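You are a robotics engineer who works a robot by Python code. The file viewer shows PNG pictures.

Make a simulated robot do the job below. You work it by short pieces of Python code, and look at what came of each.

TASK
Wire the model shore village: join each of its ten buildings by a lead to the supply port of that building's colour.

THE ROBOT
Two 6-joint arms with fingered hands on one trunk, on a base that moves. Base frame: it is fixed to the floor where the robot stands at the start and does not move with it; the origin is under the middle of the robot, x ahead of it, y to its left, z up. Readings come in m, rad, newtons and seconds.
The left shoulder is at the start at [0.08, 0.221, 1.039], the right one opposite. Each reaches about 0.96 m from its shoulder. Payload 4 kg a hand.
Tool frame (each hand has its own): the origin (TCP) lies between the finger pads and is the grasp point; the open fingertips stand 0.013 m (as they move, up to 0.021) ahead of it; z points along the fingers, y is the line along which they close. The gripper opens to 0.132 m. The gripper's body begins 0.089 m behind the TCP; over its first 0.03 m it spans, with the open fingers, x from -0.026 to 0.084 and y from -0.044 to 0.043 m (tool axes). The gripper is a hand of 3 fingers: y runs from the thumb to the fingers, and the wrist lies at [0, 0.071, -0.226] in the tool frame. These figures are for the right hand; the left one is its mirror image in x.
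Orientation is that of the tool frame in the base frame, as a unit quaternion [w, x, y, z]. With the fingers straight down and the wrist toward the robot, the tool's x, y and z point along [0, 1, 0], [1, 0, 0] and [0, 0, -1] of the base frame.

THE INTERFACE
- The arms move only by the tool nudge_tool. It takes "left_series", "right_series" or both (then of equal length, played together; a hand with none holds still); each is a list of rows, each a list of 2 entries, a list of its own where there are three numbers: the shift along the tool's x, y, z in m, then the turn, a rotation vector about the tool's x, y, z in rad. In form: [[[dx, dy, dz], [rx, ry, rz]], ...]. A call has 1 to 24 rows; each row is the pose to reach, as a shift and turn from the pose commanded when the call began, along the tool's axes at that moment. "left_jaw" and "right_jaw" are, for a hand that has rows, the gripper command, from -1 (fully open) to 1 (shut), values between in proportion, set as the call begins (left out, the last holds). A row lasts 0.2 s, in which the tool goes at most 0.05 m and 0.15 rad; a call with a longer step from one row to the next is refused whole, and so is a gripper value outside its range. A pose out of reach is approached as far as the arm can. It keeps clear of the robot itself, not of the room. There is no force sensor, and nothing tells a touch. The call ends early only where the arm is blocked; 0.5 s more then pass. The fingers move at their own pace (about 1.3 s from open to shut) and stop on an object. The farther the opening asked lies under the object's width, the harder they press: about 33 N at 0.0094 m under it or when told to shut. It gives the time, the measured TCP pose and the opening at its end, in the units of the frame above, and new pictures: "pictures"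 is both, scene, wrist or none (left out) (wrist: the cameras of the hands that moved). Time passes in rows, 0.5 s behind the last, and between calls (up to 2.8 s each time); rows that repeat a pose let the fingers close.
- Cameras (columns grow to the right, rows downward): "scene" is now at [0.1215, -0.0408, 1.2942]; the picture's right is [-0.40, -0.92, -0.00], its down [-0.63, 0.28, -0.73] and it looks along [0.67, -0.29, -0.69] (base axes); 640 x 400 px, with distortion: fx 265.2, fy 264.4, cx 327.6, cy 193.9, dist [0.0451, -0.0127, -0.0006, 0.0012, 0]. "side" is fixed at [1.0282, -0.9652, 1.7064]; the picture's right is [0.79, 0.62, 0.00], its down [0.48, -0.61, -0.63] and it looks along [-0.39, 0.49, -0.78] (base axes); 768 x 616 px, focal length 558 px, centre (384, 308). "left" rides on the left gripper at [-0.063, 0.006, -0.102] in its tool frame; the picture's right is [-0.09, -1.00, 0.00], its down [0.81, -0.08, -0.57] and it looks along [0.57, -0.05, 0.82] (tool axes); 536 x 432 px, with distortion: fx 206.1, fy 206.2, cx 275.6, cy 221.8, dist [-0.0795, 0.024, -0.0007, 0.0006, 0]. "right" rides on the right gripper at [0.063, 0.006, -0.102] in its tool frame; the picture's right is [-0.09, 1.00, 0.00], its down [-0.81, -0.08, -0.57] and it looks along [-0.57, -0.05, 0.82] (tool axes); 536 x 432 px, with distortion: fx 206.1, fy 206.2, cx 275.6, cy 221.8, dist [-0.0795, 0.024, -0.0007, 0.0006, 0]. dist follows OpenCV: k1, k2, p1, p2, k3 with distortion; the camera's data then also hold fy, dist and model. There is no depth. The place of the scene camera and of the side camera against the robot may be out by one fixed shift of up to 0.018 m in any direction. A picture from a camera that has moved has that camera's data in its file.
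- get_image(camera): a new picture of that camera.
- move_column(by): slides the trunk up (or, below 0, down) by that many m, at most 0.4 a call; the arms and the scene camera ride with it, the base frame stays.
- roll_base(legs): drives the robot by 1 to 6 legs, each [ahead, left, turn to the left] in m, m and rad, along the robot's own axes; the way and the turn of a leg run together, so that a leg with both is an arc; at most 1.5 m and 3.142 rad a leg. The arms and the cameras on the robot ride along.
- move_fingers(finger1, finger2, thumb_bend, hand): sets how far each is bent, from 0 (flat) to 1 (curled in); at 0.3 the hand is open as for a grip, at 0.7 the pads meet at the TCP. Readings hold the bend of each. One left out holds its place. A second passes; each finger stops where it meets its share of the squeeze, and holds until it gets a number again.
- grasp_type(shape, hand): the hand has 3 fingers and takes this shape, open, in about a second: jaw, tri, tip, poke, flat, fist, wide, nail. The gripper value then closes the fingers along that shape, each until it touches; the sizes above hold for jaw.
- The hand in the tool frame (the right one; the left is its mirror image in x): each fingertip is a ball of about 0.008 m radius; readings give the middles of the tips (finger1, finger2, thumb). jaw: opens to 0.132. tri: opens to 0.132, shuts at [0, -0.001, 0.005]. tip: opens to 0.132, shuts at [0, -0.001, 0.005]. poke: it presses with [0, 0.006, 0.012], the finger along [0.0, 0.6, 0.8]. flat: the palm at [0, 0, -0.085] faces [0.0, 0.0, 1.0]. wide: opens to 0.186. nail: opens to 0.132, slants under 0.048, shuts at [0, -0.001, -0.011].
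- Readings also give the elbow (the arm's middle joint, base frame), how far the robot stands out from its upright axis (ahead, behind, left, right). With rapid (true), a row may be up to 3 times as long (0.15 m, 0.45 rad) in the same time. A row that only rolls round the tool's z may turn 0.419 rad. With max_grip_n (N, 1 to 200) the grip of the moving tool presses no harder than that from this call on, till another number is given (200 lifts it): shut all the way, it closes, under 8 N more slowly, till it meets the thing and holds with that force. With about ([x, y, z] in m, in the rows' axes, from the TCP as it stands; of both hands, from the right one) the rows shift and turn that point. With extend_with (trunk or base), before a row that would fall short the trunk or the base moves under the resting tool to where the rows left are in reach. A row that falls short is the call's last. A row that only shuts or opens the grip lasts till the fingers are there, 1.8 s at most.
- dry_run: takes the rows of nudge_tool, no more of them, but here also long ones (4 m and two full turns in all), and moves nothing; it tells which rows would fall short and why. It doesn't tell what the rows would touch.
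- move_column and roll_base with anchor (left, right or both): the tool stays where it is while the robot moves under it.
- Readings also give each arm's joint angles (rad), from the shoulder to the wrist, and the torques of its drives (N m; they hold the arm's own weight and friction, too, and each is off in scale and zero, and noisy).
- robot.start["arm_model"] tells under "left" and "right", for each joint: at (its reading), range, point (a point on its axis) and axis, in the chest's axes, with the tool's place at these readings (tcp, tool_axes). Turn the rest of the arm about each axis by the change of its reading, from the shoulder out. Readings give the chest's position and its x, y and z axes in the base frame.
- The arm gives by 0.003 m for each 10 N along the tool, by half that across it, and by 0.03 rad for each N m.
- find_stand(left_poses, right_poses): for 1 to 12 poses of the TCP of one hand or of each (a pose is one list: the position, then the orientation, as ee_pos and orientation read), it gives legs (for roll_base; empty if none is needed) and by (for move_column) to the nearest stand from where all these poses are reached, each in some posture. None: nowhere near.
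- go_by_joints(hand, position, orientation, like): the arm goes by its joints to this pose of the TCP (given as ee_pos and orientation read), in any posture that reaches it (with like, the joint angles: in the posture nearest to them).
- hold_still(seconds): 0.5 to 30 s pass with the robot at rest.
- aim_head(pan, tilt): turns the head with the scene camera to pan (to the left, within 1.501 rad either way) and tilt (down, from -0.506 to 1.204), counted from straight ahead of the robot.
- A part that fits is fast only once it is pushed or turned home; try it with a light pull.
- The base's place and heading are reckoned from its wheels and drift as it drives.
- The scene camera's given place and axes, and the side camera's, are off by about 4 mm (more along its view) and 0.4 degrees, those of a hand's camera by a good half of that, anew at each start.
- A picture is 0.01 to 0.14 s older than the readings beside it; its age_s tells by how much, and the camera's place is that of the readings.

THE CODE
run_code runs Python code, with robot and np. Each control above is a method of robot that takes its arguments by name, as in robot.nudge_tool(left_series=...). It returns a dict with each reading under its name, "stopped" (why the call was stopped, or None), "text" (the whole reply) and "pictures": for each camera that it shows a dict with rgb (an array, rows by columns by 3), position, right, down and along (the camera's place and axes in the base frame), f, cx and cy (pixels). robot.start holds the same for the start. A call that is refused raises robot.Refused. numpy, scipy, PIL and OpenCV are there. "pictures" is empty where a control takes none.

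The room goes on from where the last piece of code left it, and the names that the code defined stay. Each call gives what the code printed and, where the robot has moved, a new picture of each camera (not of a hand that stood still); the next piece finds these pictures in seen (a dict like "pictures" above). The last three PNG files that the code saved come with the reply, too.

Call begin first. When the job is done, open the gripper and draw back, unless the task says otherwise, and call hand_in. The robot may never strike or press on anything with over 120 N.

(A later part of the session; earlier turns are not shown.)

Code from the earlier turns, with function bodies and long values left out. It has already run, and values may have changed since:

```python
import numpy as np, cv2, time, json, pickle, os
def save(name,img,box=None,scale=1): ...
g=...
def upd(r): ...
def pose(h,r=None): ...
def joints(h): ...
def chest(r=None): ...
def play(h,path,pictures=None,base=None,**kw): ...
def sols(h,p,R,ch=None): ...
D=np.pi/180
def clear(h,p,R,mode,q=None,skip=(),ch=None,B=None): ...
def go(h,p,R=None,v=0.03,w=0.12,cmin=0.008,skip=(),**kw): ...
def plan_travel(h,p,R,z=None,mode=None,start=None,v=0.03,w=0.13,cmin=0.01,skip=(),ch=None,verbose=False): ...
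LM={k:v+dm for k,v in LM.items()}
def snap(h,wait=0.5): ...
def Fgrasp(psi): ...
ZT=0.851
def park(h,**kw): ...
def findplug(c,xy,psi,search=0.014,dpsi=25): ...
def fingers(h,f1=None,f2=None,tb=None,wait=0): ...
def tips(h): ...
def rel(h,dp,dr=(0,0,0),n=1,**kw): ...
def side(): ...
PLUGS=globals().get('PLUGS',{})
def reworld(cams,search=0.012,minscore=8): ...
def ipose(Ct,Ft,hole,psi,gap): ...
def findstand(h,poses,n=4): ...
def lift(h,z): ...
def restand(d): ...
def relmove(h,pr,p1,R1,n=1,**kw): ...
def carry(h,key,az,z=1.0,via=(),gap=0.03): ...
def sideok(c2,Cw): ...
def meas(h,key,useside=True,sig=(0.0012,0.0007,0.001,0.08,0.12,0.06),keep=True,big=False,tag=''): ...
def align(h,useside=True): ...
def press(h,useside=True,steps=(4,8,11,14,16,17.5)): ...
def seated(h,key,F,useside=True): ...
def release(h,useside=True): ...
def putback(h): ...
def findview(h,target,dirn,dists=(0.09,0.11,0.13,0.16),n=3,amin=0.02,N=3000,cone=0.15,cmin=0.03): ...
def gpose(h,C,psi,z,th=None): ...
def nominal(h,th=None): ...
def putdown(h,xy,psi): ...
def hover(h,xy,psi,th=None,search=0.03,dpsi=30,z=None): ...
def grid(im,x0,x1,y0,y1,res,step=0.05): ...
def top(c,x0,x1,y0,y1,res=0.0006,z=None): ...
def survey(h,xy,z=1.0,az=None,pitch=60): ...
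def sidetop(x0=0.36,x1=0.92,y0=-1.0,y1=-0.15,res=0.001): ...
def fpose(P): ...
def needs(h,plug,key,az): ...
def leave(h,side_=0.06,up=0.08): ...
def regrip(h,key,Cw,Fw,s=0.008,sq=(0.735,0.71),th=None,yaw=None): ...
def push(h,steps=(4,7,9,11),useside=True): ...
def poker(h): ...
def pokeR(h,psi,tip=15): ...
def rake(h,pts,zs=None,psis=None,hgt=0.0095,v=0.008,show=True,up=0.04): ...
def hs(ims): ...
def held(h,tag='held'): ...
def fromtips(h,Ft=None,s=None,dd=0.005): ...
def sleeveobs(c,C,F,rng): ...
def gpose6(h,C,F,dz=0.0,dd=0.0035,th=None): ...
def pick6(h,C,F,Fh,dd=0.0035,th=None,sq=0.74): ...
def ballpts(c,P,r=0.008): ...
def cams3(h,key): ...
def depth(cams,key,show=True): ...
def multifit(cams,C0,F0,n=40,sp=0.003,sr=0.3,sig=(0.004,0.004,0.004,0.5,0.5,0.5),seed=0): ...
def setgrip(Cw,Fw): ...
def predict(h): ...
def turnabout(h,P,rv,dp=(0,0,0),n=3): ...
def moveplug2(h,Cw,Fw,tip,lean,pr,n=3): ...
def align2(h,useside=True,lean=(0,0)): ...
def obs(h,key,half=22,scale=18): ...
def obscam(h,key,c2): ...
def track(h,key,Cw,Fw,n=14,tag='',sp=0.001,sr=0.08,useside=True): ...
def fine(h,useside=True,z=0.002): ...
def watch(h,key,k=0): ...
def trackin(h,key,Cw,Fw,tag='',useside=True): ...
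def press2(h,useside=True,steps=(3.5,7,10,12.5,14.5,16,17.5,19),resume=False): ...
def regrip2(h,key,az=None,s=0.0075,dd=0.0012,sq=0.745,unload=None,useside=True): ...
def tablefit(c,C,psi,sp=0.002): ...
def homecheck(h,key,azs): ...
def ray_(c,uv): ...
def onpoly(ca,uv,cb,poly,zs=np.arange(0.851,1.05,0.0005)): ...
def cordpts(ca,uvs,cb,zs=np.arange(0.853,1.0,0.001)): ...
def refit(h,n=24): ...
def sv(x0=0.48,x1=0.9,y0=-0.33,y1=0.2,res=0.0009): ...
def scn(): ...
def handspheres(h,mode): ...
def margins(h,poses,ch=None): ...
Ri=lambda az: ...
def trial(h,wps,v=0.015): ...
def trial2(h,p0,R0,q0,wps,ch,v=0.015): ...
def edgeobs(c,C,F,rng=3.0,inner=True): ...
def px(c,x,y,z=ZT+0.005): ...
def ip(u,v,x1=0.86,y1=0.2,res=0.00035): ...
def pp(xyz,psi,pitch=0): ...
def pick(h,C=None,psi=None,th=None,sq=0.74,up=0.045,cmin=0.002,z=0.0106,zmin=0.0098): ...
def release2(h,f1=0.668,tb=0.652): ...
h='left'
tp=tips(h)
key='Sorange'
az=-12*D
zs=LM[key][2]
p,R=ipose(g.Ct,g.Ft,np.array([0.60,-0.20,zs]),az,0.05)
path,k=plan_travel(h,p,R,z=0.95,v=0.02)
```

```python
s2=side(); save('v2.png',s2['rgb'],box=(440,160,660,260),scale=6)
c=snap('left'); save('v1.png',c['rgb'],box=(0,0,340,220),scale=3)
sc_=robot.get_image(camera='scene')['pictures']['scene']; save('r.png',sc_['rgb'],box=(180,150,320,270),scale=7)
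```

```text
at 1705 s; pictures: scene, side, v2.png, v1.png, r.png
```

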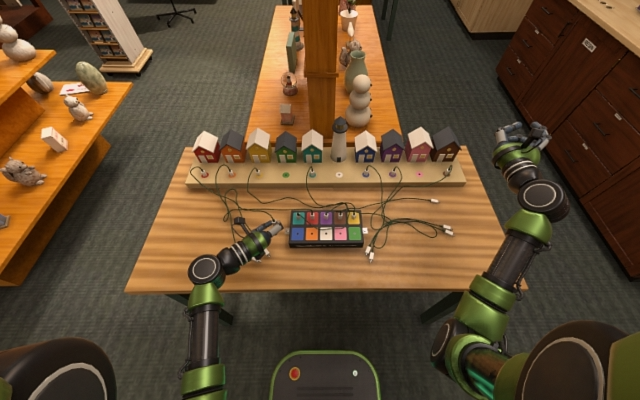

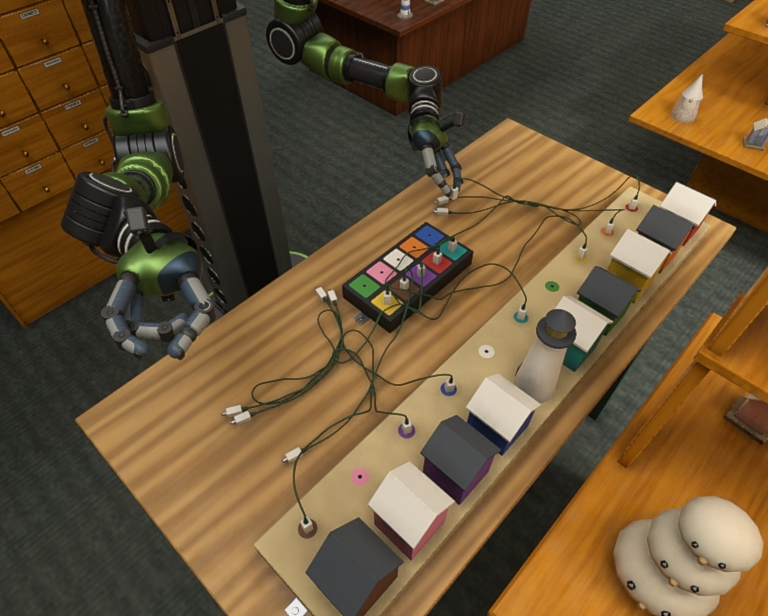

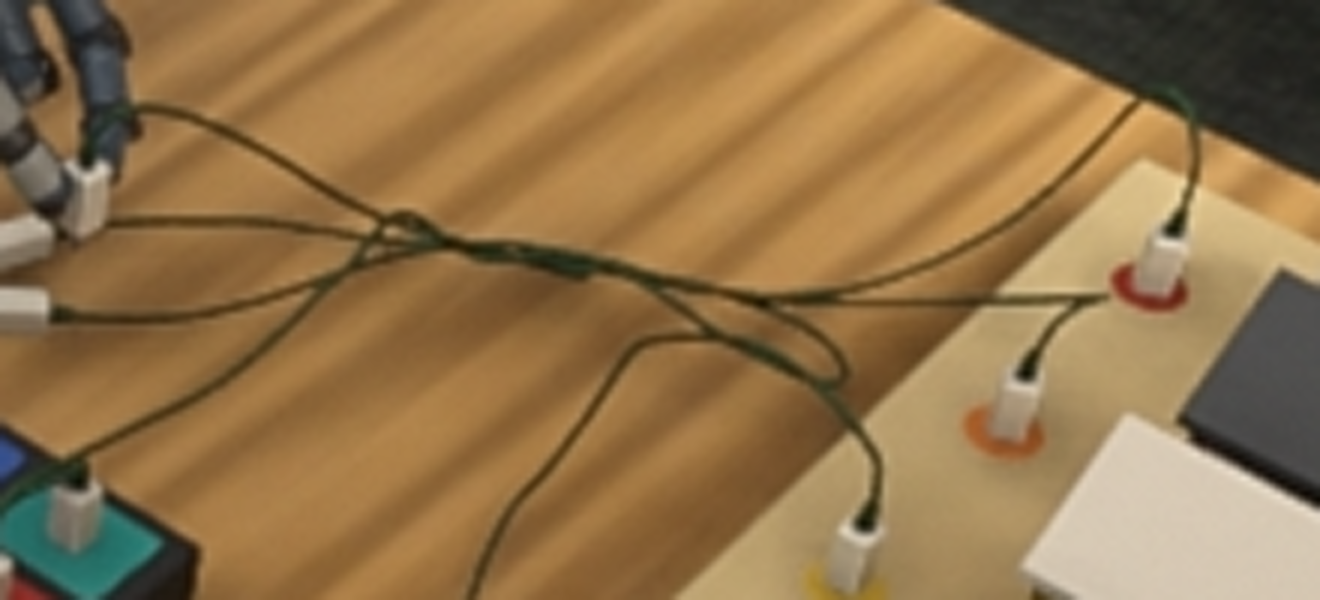

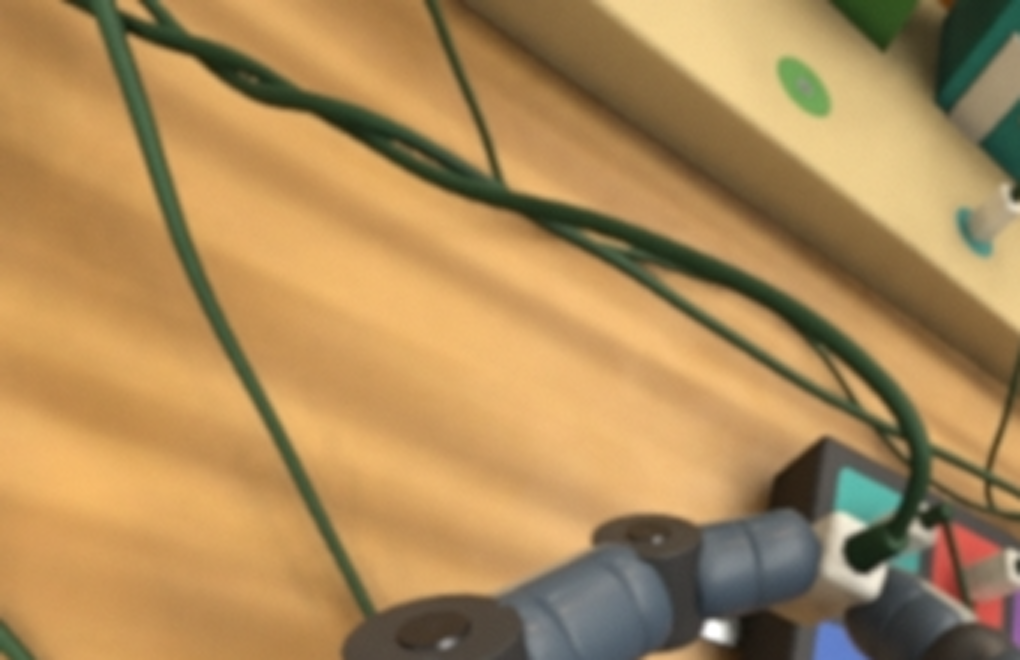

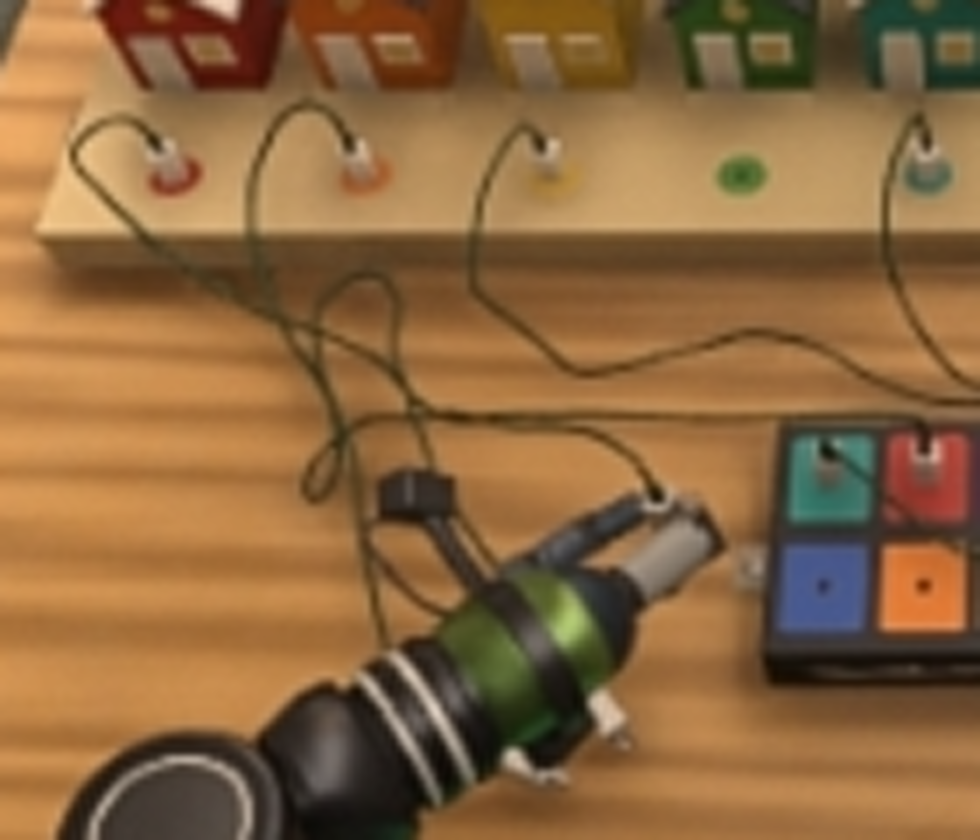

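```python
go(h,*ipose(g.Ct,g.Ft,np.array([0.58,-0.26,zs]),az,0.05),v=0.01)
go(h,*ipose(g.Ct,g.Ft,LM[key],az,0.03),v=0.01)
sc_=robot.get_image(camera='scene')['pictures']['scene']; save('r.png',sc_['rgb'],box=(180,150,350,270),scale=6)
g.useobs=False; align2(h)
```

```text
reg 110 [-0.  -1.6  0.2] own [ 0.3 -7.7 32.1] [-1.5 -7.8] rms 1.21 d [-1.2 -1.1 -0.2] [-0. -0. -8.] tq [6.2 9.6]
 sc 38 [26, 30] n13 tip [ 0.8  4.2 13.8] lean [0.9 4.6] tips [[-4.8, 12.6, -2.8], [-5.3, -12.7, -5.1]] hz 40.8 gap 25.4 tq [5.5 9.5]
 sc 38 [25, 31] n12 tip [-0.1  0.8  5.3] lean [0.2 1.2] tips [[-4.6, 12.6, -2.6], [-5.6, -12.7, -5.3]] hz 32.4 gap 25.4 tq [6.2 9.7]
 sc 40 [24, 30] n12 tip [-1.3 -0.8  1.1] lean [-2.   1.5] tips [[-4.9, 12.7, -3.0], [-5.8, -12.6, -5.1]] hz 28.6 gap 25.4 tq [5.8 9.6]
 sc 40 [24, 30] n13 tip [-0.1  1.9  1.8] lean [-2.1  2.8] tips [[-4.6, 12.3, -3.0], [-6.0, -13.0, -4.6]] hz 29.2 gap 25.4 tq [5.9 9.5]
 sc 37 [24, 29] n12 tip [ 1.1 -1.3  2.2] lean [-1.4  0.5] tips [[-5.0, 12.6, -2.8], [-5.5, -12.6, -5.2]] hz 29.6 gap 25.4 tq [6.6 9.4]
clear at home (0.008010275378111062, 'supply', 2)
at 1717 s; pictures: scene, left, side, r.png, m.png
```

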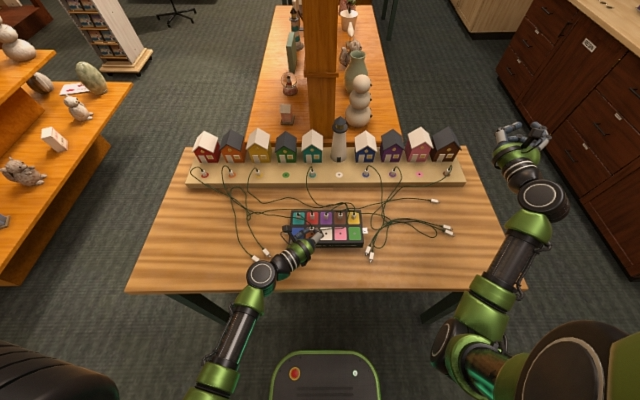

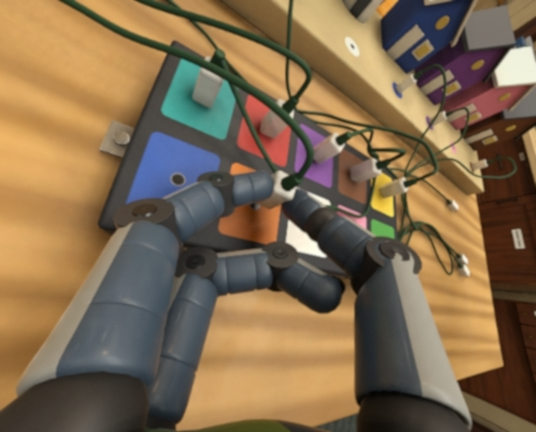

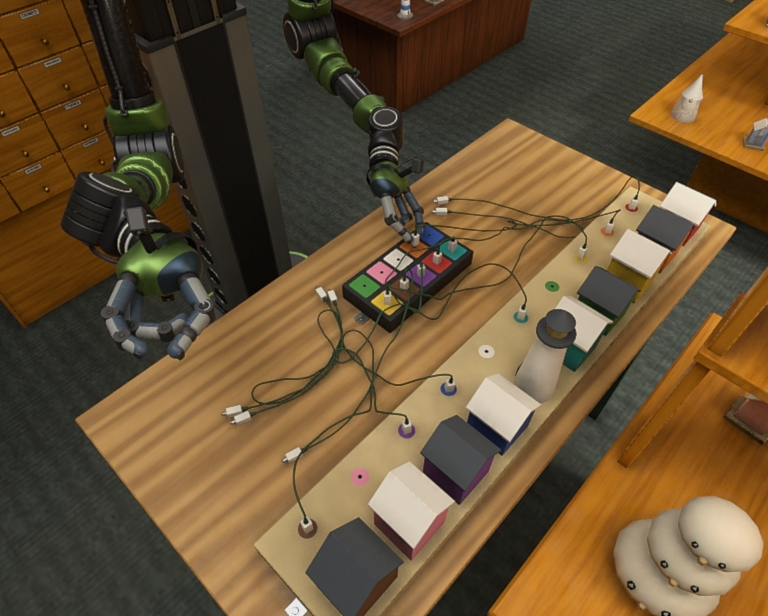

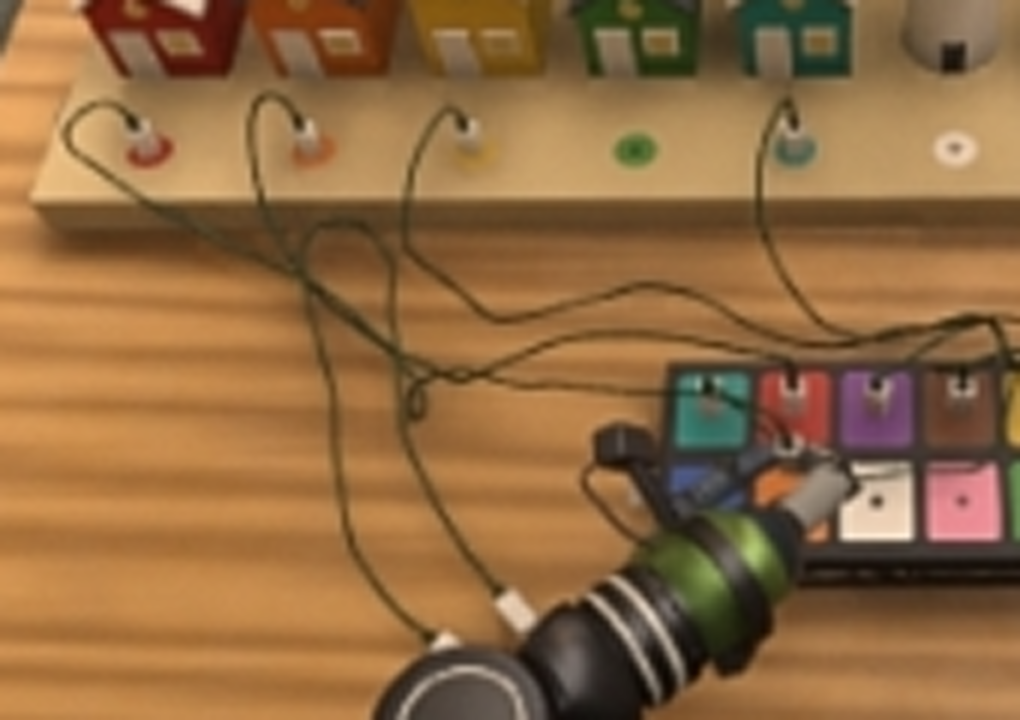

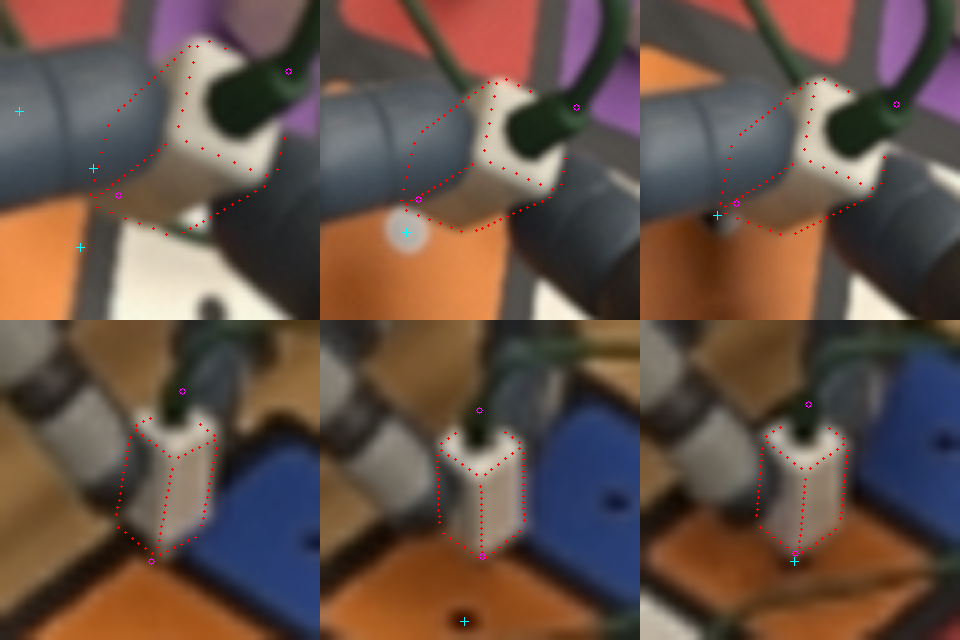

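```python
src='''
def fine(h,useside=True,z=0.002,gain=0.55):
    key=g.key
    for it in range(6):
        Cw,Fw=track(h,key,*predict(h),useside=useside); setgrip(Cw,Fw); e=g.err
        if np.linalg.norm(e[:2])<0.0006 and e[2]<0.0035 or it==5: break
        rel(h,[-gain*e[0],-gain*e[1],gain*(z-e[2])],n=2)
    return np.linalg.norm(e[:2])<0.001
'''
open('/workdir/lib33.py','w').write(src); exec(src)
if fine(h): g.err=g.err*[0.5,0.5,1]; ok=press2(h); print(ok,g.r[h+'_bend'])
```

```text
sc 37 [25, 30] n14 tip [ 0.9 -1.2  2.2] lean [-1.8  0.7] tips [[-4.9, 12.7, -2.5], [-5.5, -12.5, -5.4]] hz 29.6 gap 25.4 tq [6.  9.3]
 sc 37 [19, 30] n13 tip [ 0.4 -0.3  2.8] lean [-0.5  1.1] tips [[-4.7, 12.4, -2.7], [-5.6, -12.8, -5.2]] hz 30.0 gap 25.4 tq [6.2 9.4]
 3.5 sc 36 n6 tip [-0.1  0.1 -1.9] lean [0.6 0.7] yaw -10 tips [[-4.4, 12.9, -2.4], [-5.4, -12.8, -4.9]] hz 25.0 gap 25.8 tq [4.7 7.4]
 7.0 sc 35 n6 tip [-0.3  0.  -3.8] lean [0.6 0.5] yaw -12 tips [[-4.8, 13.1, -4.0], [-5.1, -12.9, -4.3]] hz 23.1 gap 26.0 tq [3.8 6.2]
10.0 sc 36 n6 tip [-0.3 -0.1 -5. ] lean [0.9 0.2] yaw -12 tips [[-4.4, 11.9, -3.4], [-4.5, -12.7, -4.1]] hz 21.4 gap 24.6 tq [2.5 4.2]
12.5 sc 38 n6 tip [-0.1 -0.1 -7.7] lean [1.8 0.3] yaw -17 tips [[-4.0, 11.6, -4.4], [-4.3, -12.9, -2.9]] hz 18.3 gap 24.6 tq [3.8 5. ]
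14.5 sc 37 n6 tip [ 0.1 -0.  -9. ] lean [0.7 1.2] yaw -19 tips [[-3.9, 11.5, -4.9], [-4.4, -13.0, -2.8]] hz 17.1 gap 24.6 tq [2.5 4.2]
True [0.71, 1.0, 0.68]
at 1725 s; pictures: scene, left, side, m.png
```

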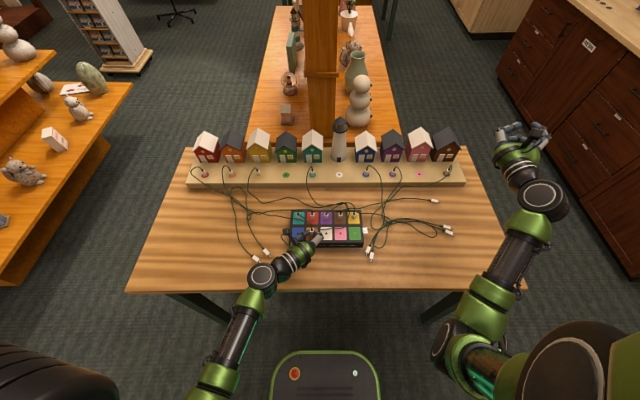

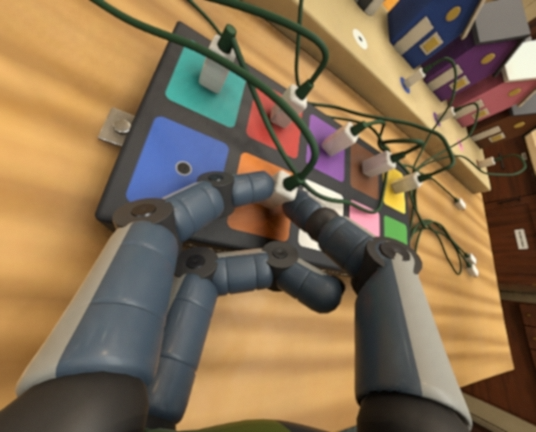

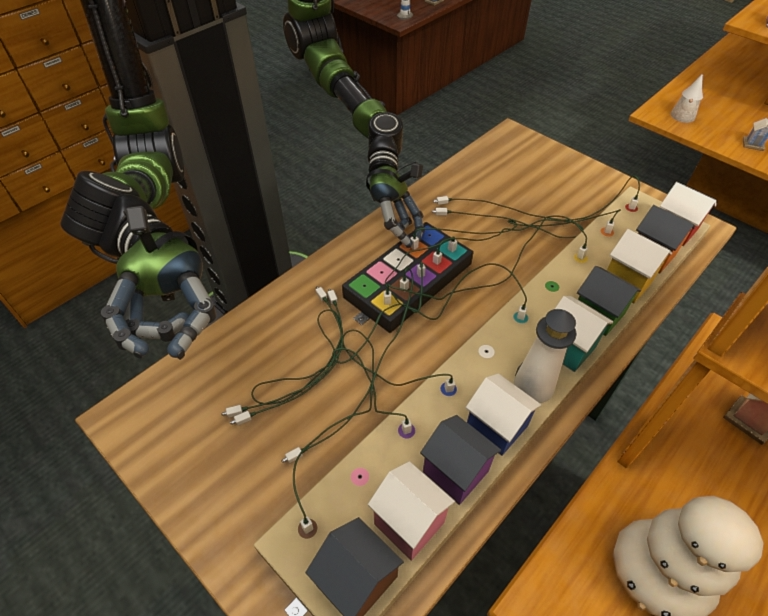

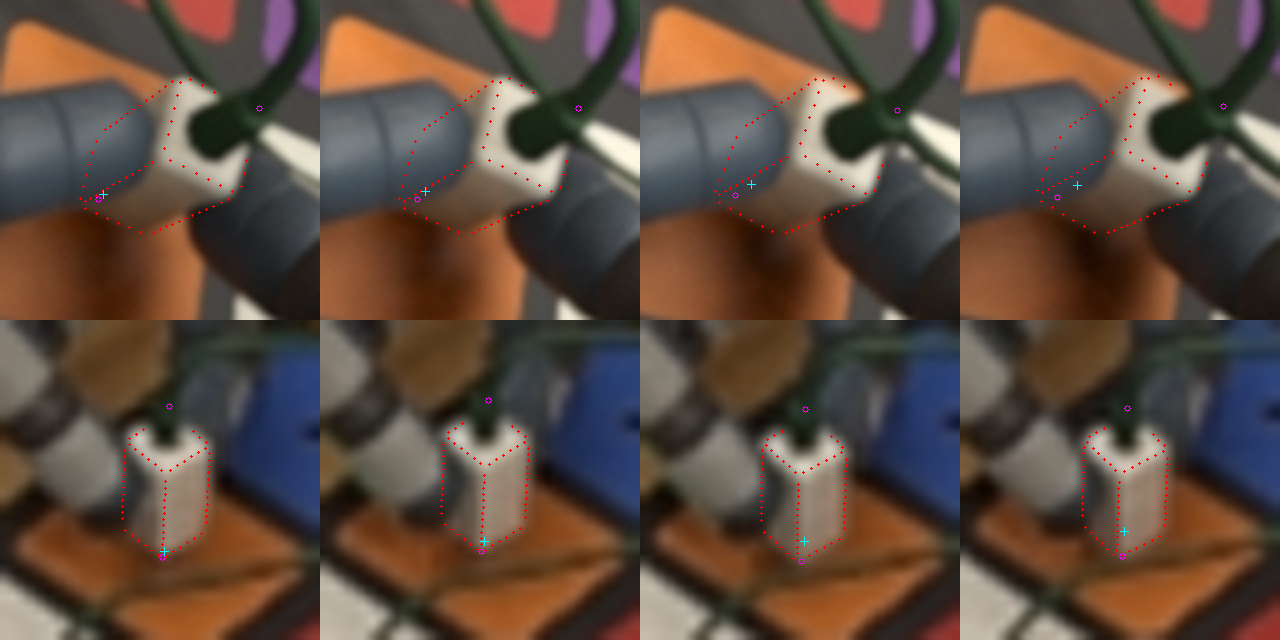

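```python
release2(h); go(h,pose(h)[0]+[-0.03,0,0.06],v=0.015,cmin=0.003); park(h)
c=survey('right',(0.60,-0.13),1.0,pitch=58); reworld([c],0.004); save('v1.png',top(c,0.50,0.86,-0.36,0.08,0.0005,ZT+0.015)); save('v2.png',sv(0.48,0.95,-0.5,0.22,0.0007))
```

```text
gap 35.3 [0.66, 1.0, 0.65]
seated Sorange tip [-0.4 -0.5 -9.2] lean [-0.9  0.5] rms 1.06 reg 159
reworld 3 [ 0.8  0.  -0.1] res mm 0.1 0.0
at 1744 s; pictures: scene, right, left, side, s.png, v1.png, v2.png
```

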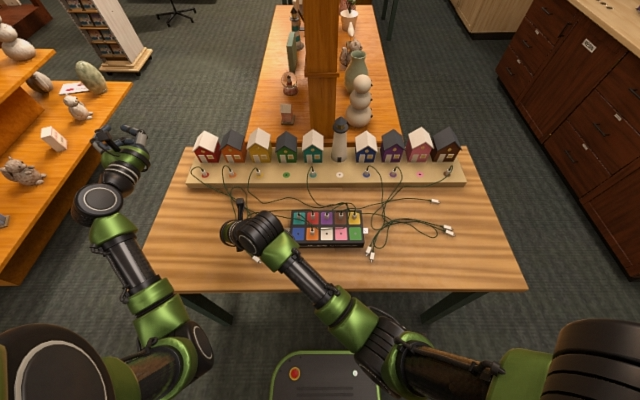

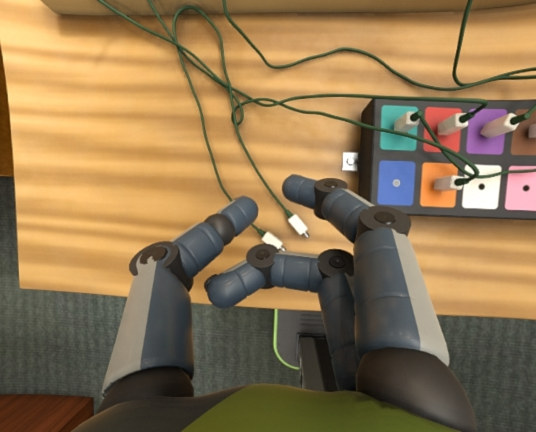

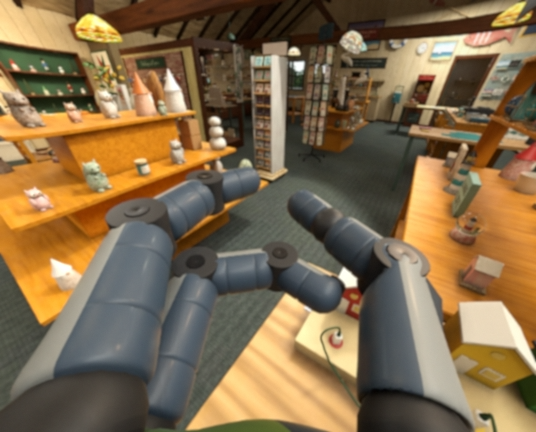

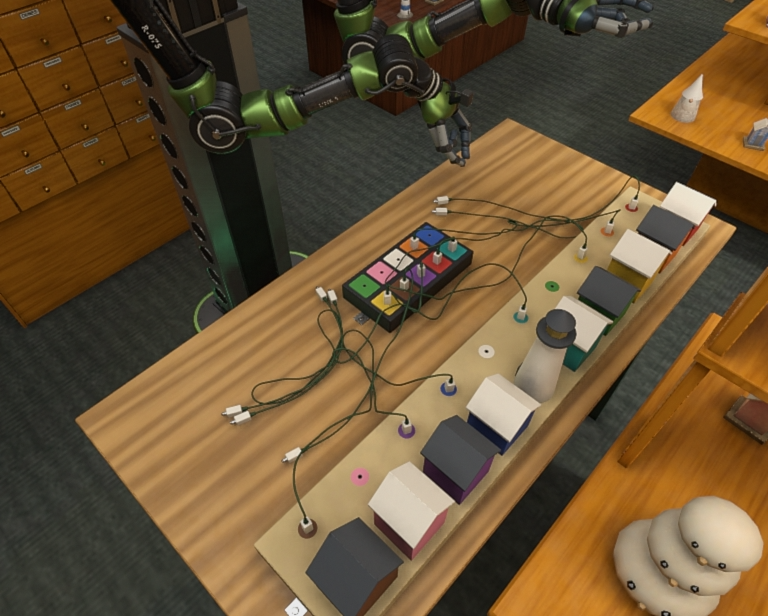

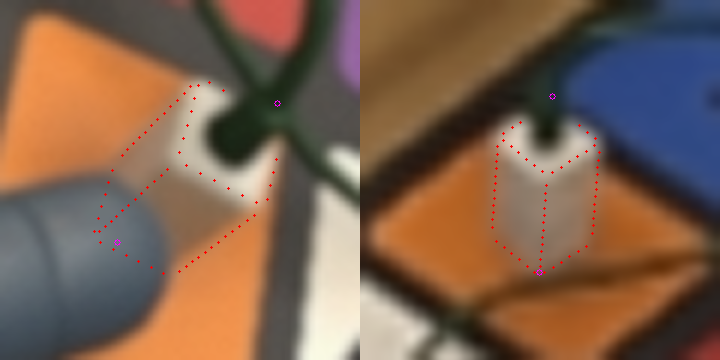

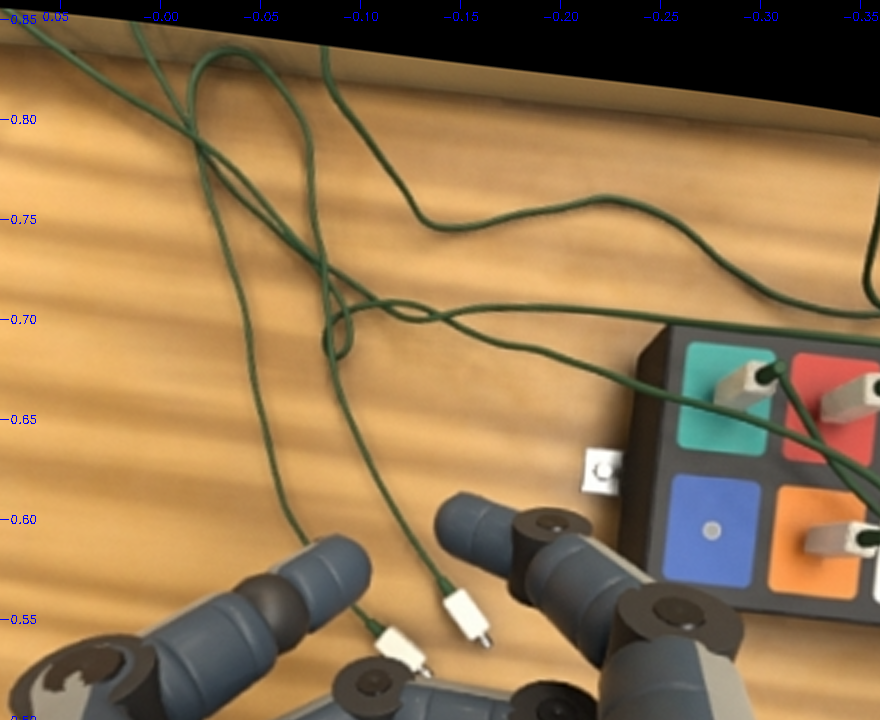

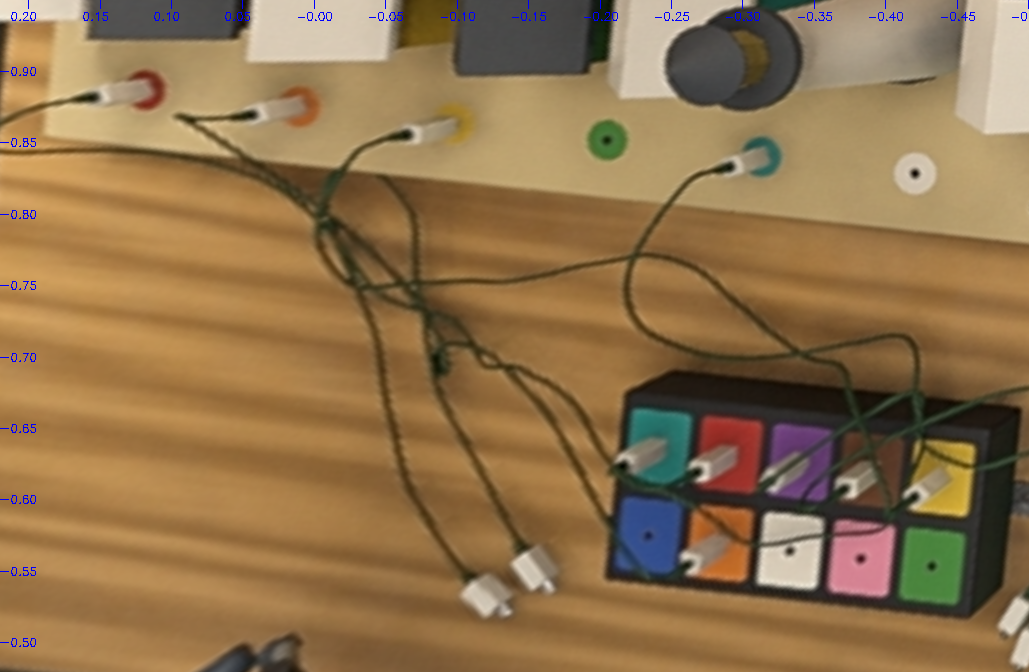

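```python
h='right'
c=survey(h,(0.655,-0.08),0.945,pitch=58); save('v1.png',top(c,0.66,0.84,-0.16,0.04,0.0002,ZT+0.012))
c2=survey(h,(0.66,-0.10),0.945,az=40,pitch=50); save('v2.png',top(c2,0.66,0.84,-0.16,0.04,0.0002,ZT+0.012))
```

```text
at 1748 s; pictures: scene, right, side, v1.png, v2.png
```

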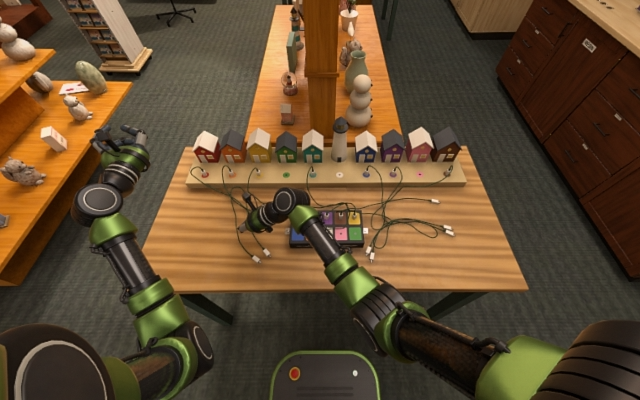

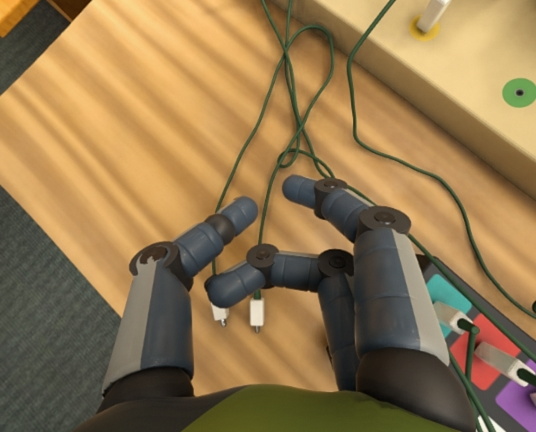

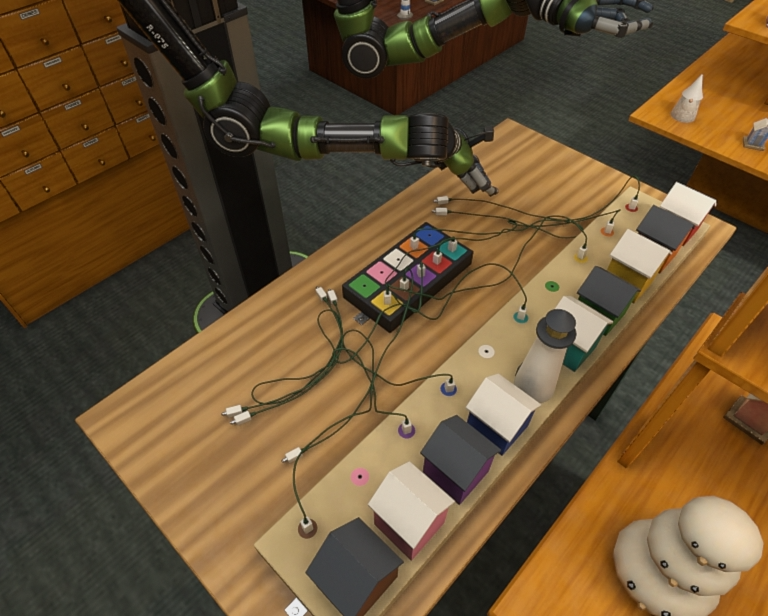

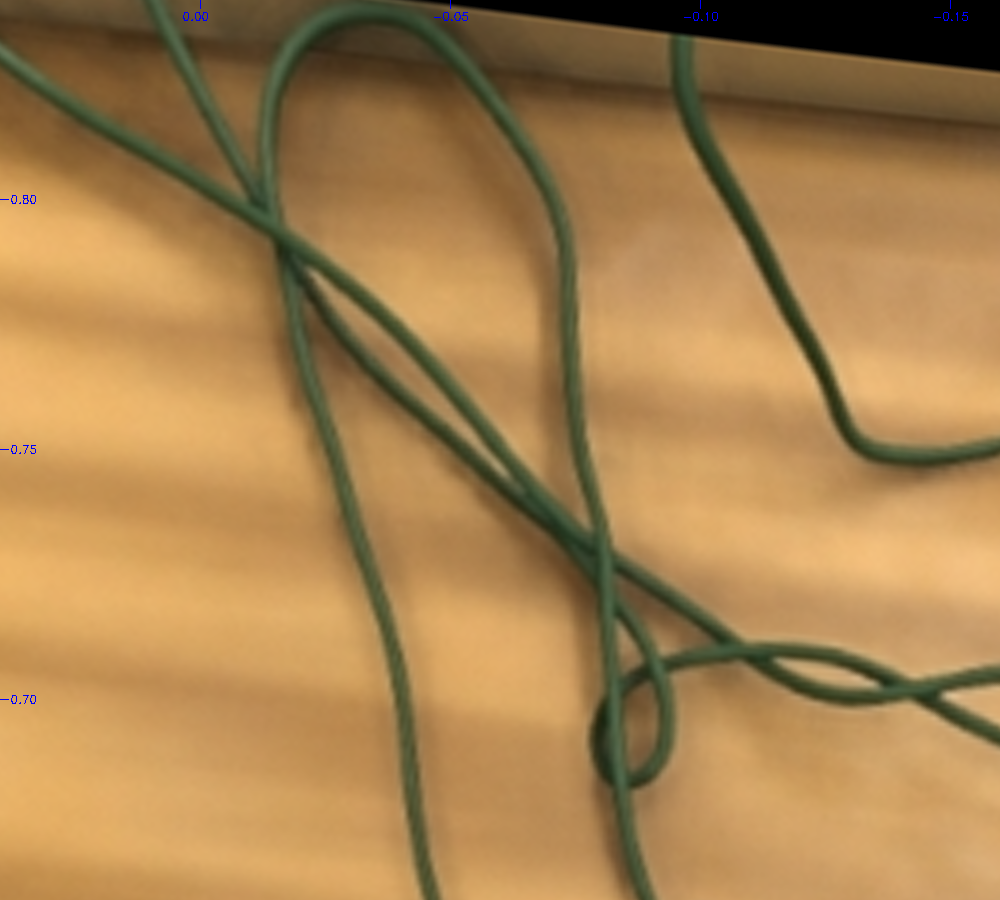

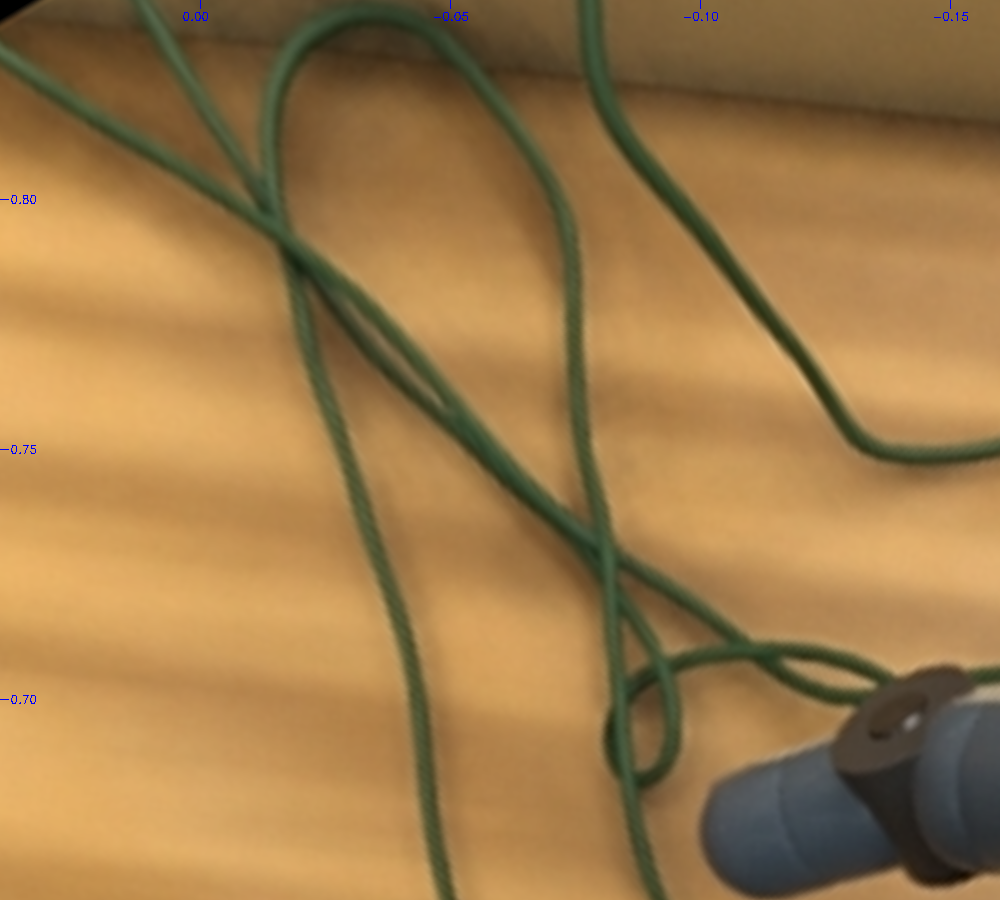

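```python
c2=survey(h,(0.50,-0.13),0.95,pitch=58)
for k,(xy,ps) in dict(J1=((0.552,-0.153),-148),J2=((0.534,-0.12),-135)).items():
    C,psi,F,info=findplug(c2,xy,ps*D,0.012,18); PLUGS[k]=(C,psi); print(k,C.round(4),round(psi/D,1),round(info['score']),round(info['rms'],2))
save('v1.png',top(c2,0.48,0.66,-0.26,-0.04,0.0003))
F=Fgrasp(PLUGS['J1'][1]); print('J2 in J1 frame',(F.T@(PLUGS['J2'][0]-PLUGS['J1'][0])*1000).round(1))
for k,key in (('J1','Hgreen'),('J2','Sgreen')):
  for hh in ('left','right'):
    ns=needs(hh,k,key,0); ns[1]=gpose(hh,*PLUGS[k],0.06)
    print(k,hh,margins(hh,ns),clear(hh,*ns[0],'pinch',skip=('table',)),[f for f in findstand(hh,ns,40) if f[2][1]<0.01][:3])
```

```text
J1 [ 0.5522 -0.1539  0.857 ] -144.0 164 0.9
J2 [ 0.5334 -0.1202  0.857 ] -131.6 171 0.91
J2 in J1 frame [-4.6 38.3 -0. ]
J1 left [0.27, 0.17, 0.98, 1.15] (0.05434911545988465, 'supply', 18) [(-0.227, 0.36, array([ 0.   , -0.063,  0.04 ]), 1.5), (-0.227, 0.36, array([ 0.001, -0.063,  0.04 ]), 1.5), (-0.226, 0.36, array([ 0.041, -0.013,  0.081]), 1.54)]
J1 right [-9, -9, -9, 0.97] (0.03516181448854035, 'supply', 4) [(-0.043, 0.17, array([ 0.041, -0.012, -0.119]), 1.34), (-0.006, 0.13, array([ 0.041,  0.   , -0.119]), 1.34)]
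J2 left [0.18, 0.08, 0.13, 0.14] (0.09296257834392077, 'supply', 15) [(-0.244, 0.36, array([-0.059, -0.163, -0.   ]), 1.46), (-0.24, 0.38, array([-0.119, -0.163, -0.   ]), 1.46), (-0.237, 0.39, array([-0.059, -0.213, -0.   ]), 1.46)]
J2 right [-9, -9, 0.77, 0.44] (0.07580845699788395, 'supply', 4) []
at 1750 s; pictures: scene, right, side, v1.png
```

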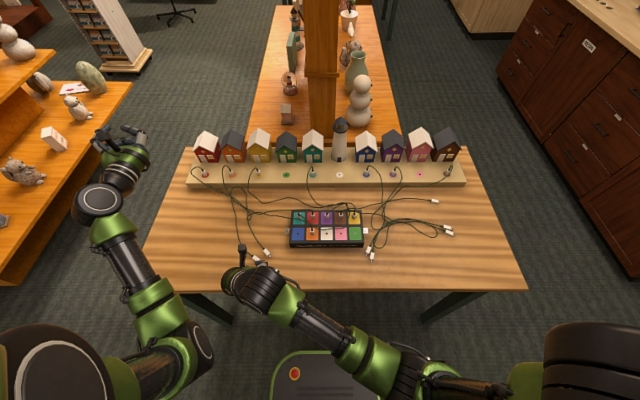

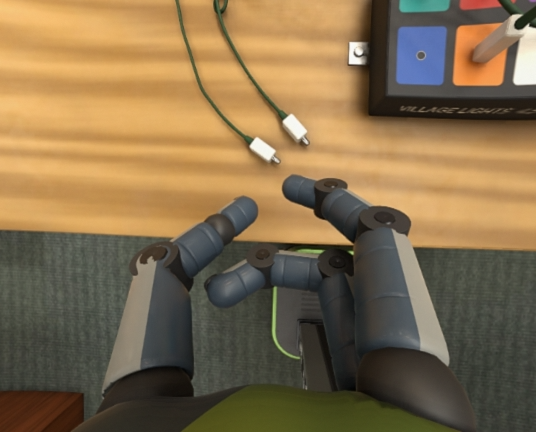

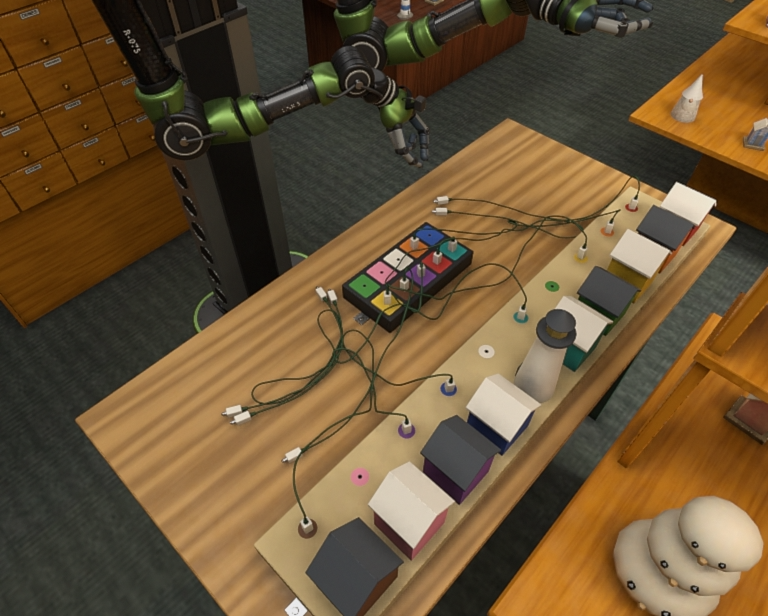

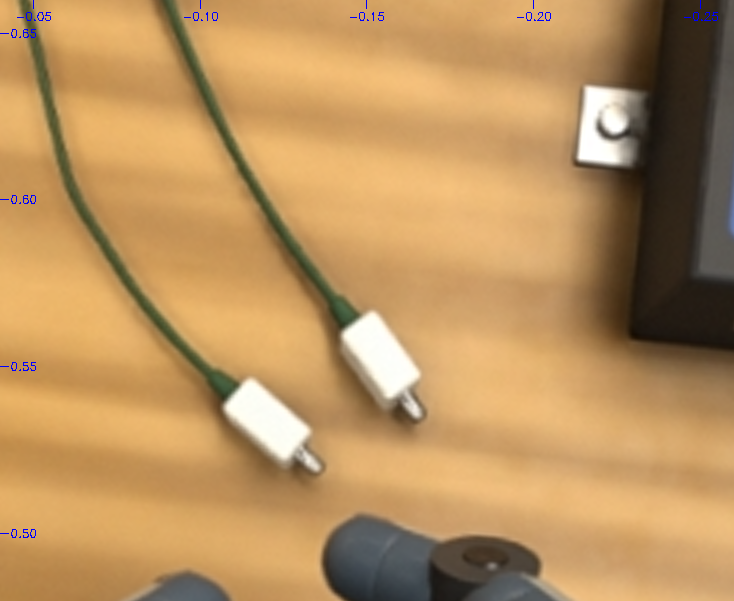

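```python
ch=chest(); h='left'
for d in ([-0.03,-0.16,0],[-0.03,-0.16,0.03],[0,-0.16,0.03]):
    c2=(ch[0]+d,ch[1]); print(d,[margins(h,[gpose(h,*PLUGS[k],0.011),gpose(h,*PLUGS[k],0.06)]+needs(h,k,key,a_)[2:],c2) for k,key,a_ in (('J1','Hgreen',10),('J2','Sgreen',-15))])
lift('right',1.0); park('right'); restand([-0.03,-0.16,0.02])
c=survey('right',(0.60,-0.33),1.04,pitch=58); reworld([c],0.014); reworld([c],0.004); park('right')
FO=0.643
hover(h,*PLUGS['J1'],search=0.008,dpsi=10); save('p.png',g.im)
```

```text
[-0.03, -0.16, 0] [[0.39, 0.28, 0.89, 1.22], [0.43, 0.32, 0.81, 0.48]]
[-0.03, -0.16, 0.03] [[0.47, 0.35, 0.71, 1.22], [0.5, 0.39, 0.89, 0.56]]
[0, -0.16, 0.03] [[0.42, 0.3, 0.9, 1.19], [0.46, 0.35, 0.82, 0.5]]
stand [-0.8096 -0.1416  1.4787]
reworld 2 [-0.5 -1.  -0.2] res mm 0.4 0.2
reworld 2 [-0.  -0.  -0.1] res mm 0.4 0.1
plug [ 0.5533 -0.1525  0.8571] -144.0 rms 0.66 score 122
at 1781 s; pictures: scene, right, left, side, p.png
```

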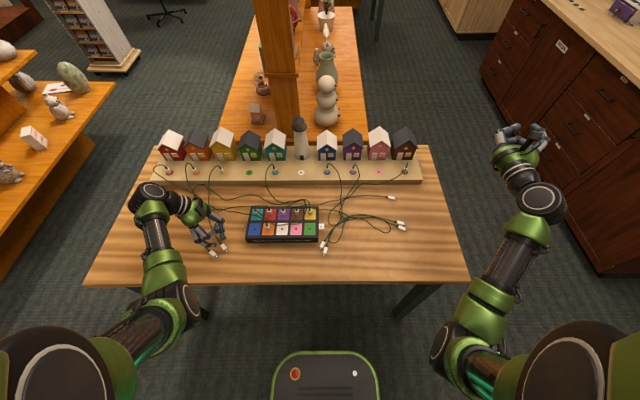

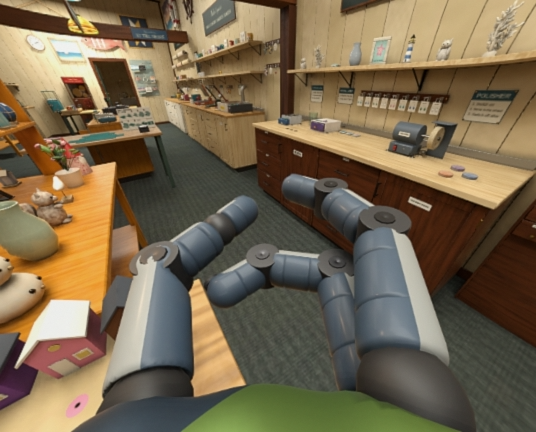

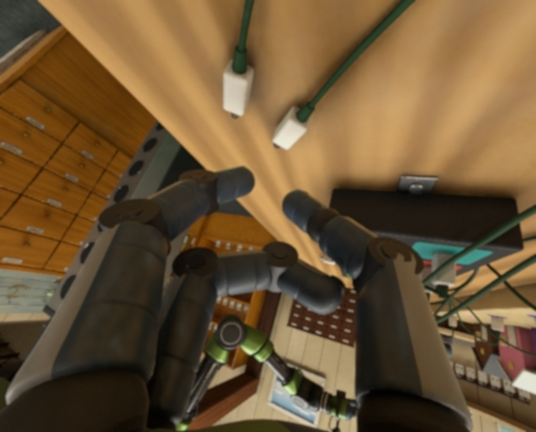

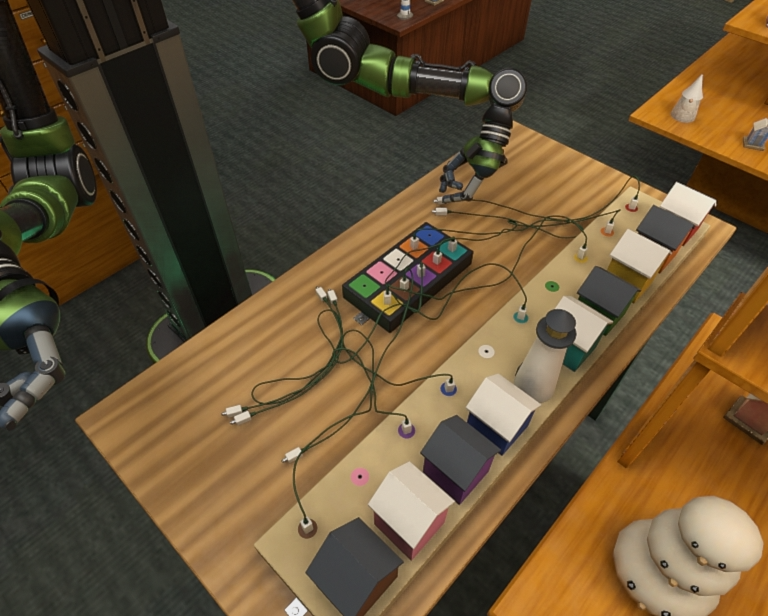

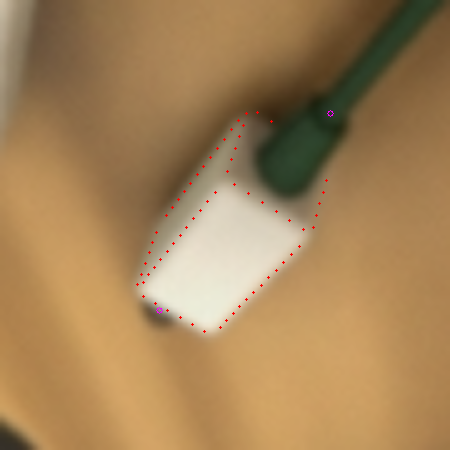

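```python
pick(h); FO=0.625; homecheck(h,'Hgreen',(-10,0,10,20,30))
```

```text
tips [[-3.2, 19.0, -4.2], [-7.9, -15.4, -5.4]] sc 41 hz 11.3 err -1.9 0.3 1.0 [0.64, 1.0, 0.67]
tips [[-1.3, 18.0, -2.8], [-5.6, -16.4, -3.9]] sc 42 hz 9.8 err 0.4 -0.7 -0.5 [0.64, 1.0, 0.67]
bend [0.72, 1.0, 0.67]
refit [23.1, 22.9, 22.8, 22.8, 22.7] [2.1 0.3 0.7] [-3.7  1.3  4.2] tips [[-7.1, 12.8, -5.0], [-8.9, -11.4, -6.6]]
gap 24.3
-10 [] (0.008139556764746116, 'base', 11) (0.031184864713335272, 'houses', 0)
0 [] (0.009848857556733046, 'base', 2) (0.03236678108760441, 'houses', 14)
10 [0.56] (0.009848857556733046, 'base', 2) (0.03019991411437082, 'houses', 14)
20 [0.68] (0.009848857556733046, 'base', 2) (0.02793581937000688, 'houses', 14)
30 [0.48] (0.009848857556733046, 'base', 2) (0.012758711973705983, 'Steal', 27)
at 1789 s; pictures: scene, left, side, p.png
```

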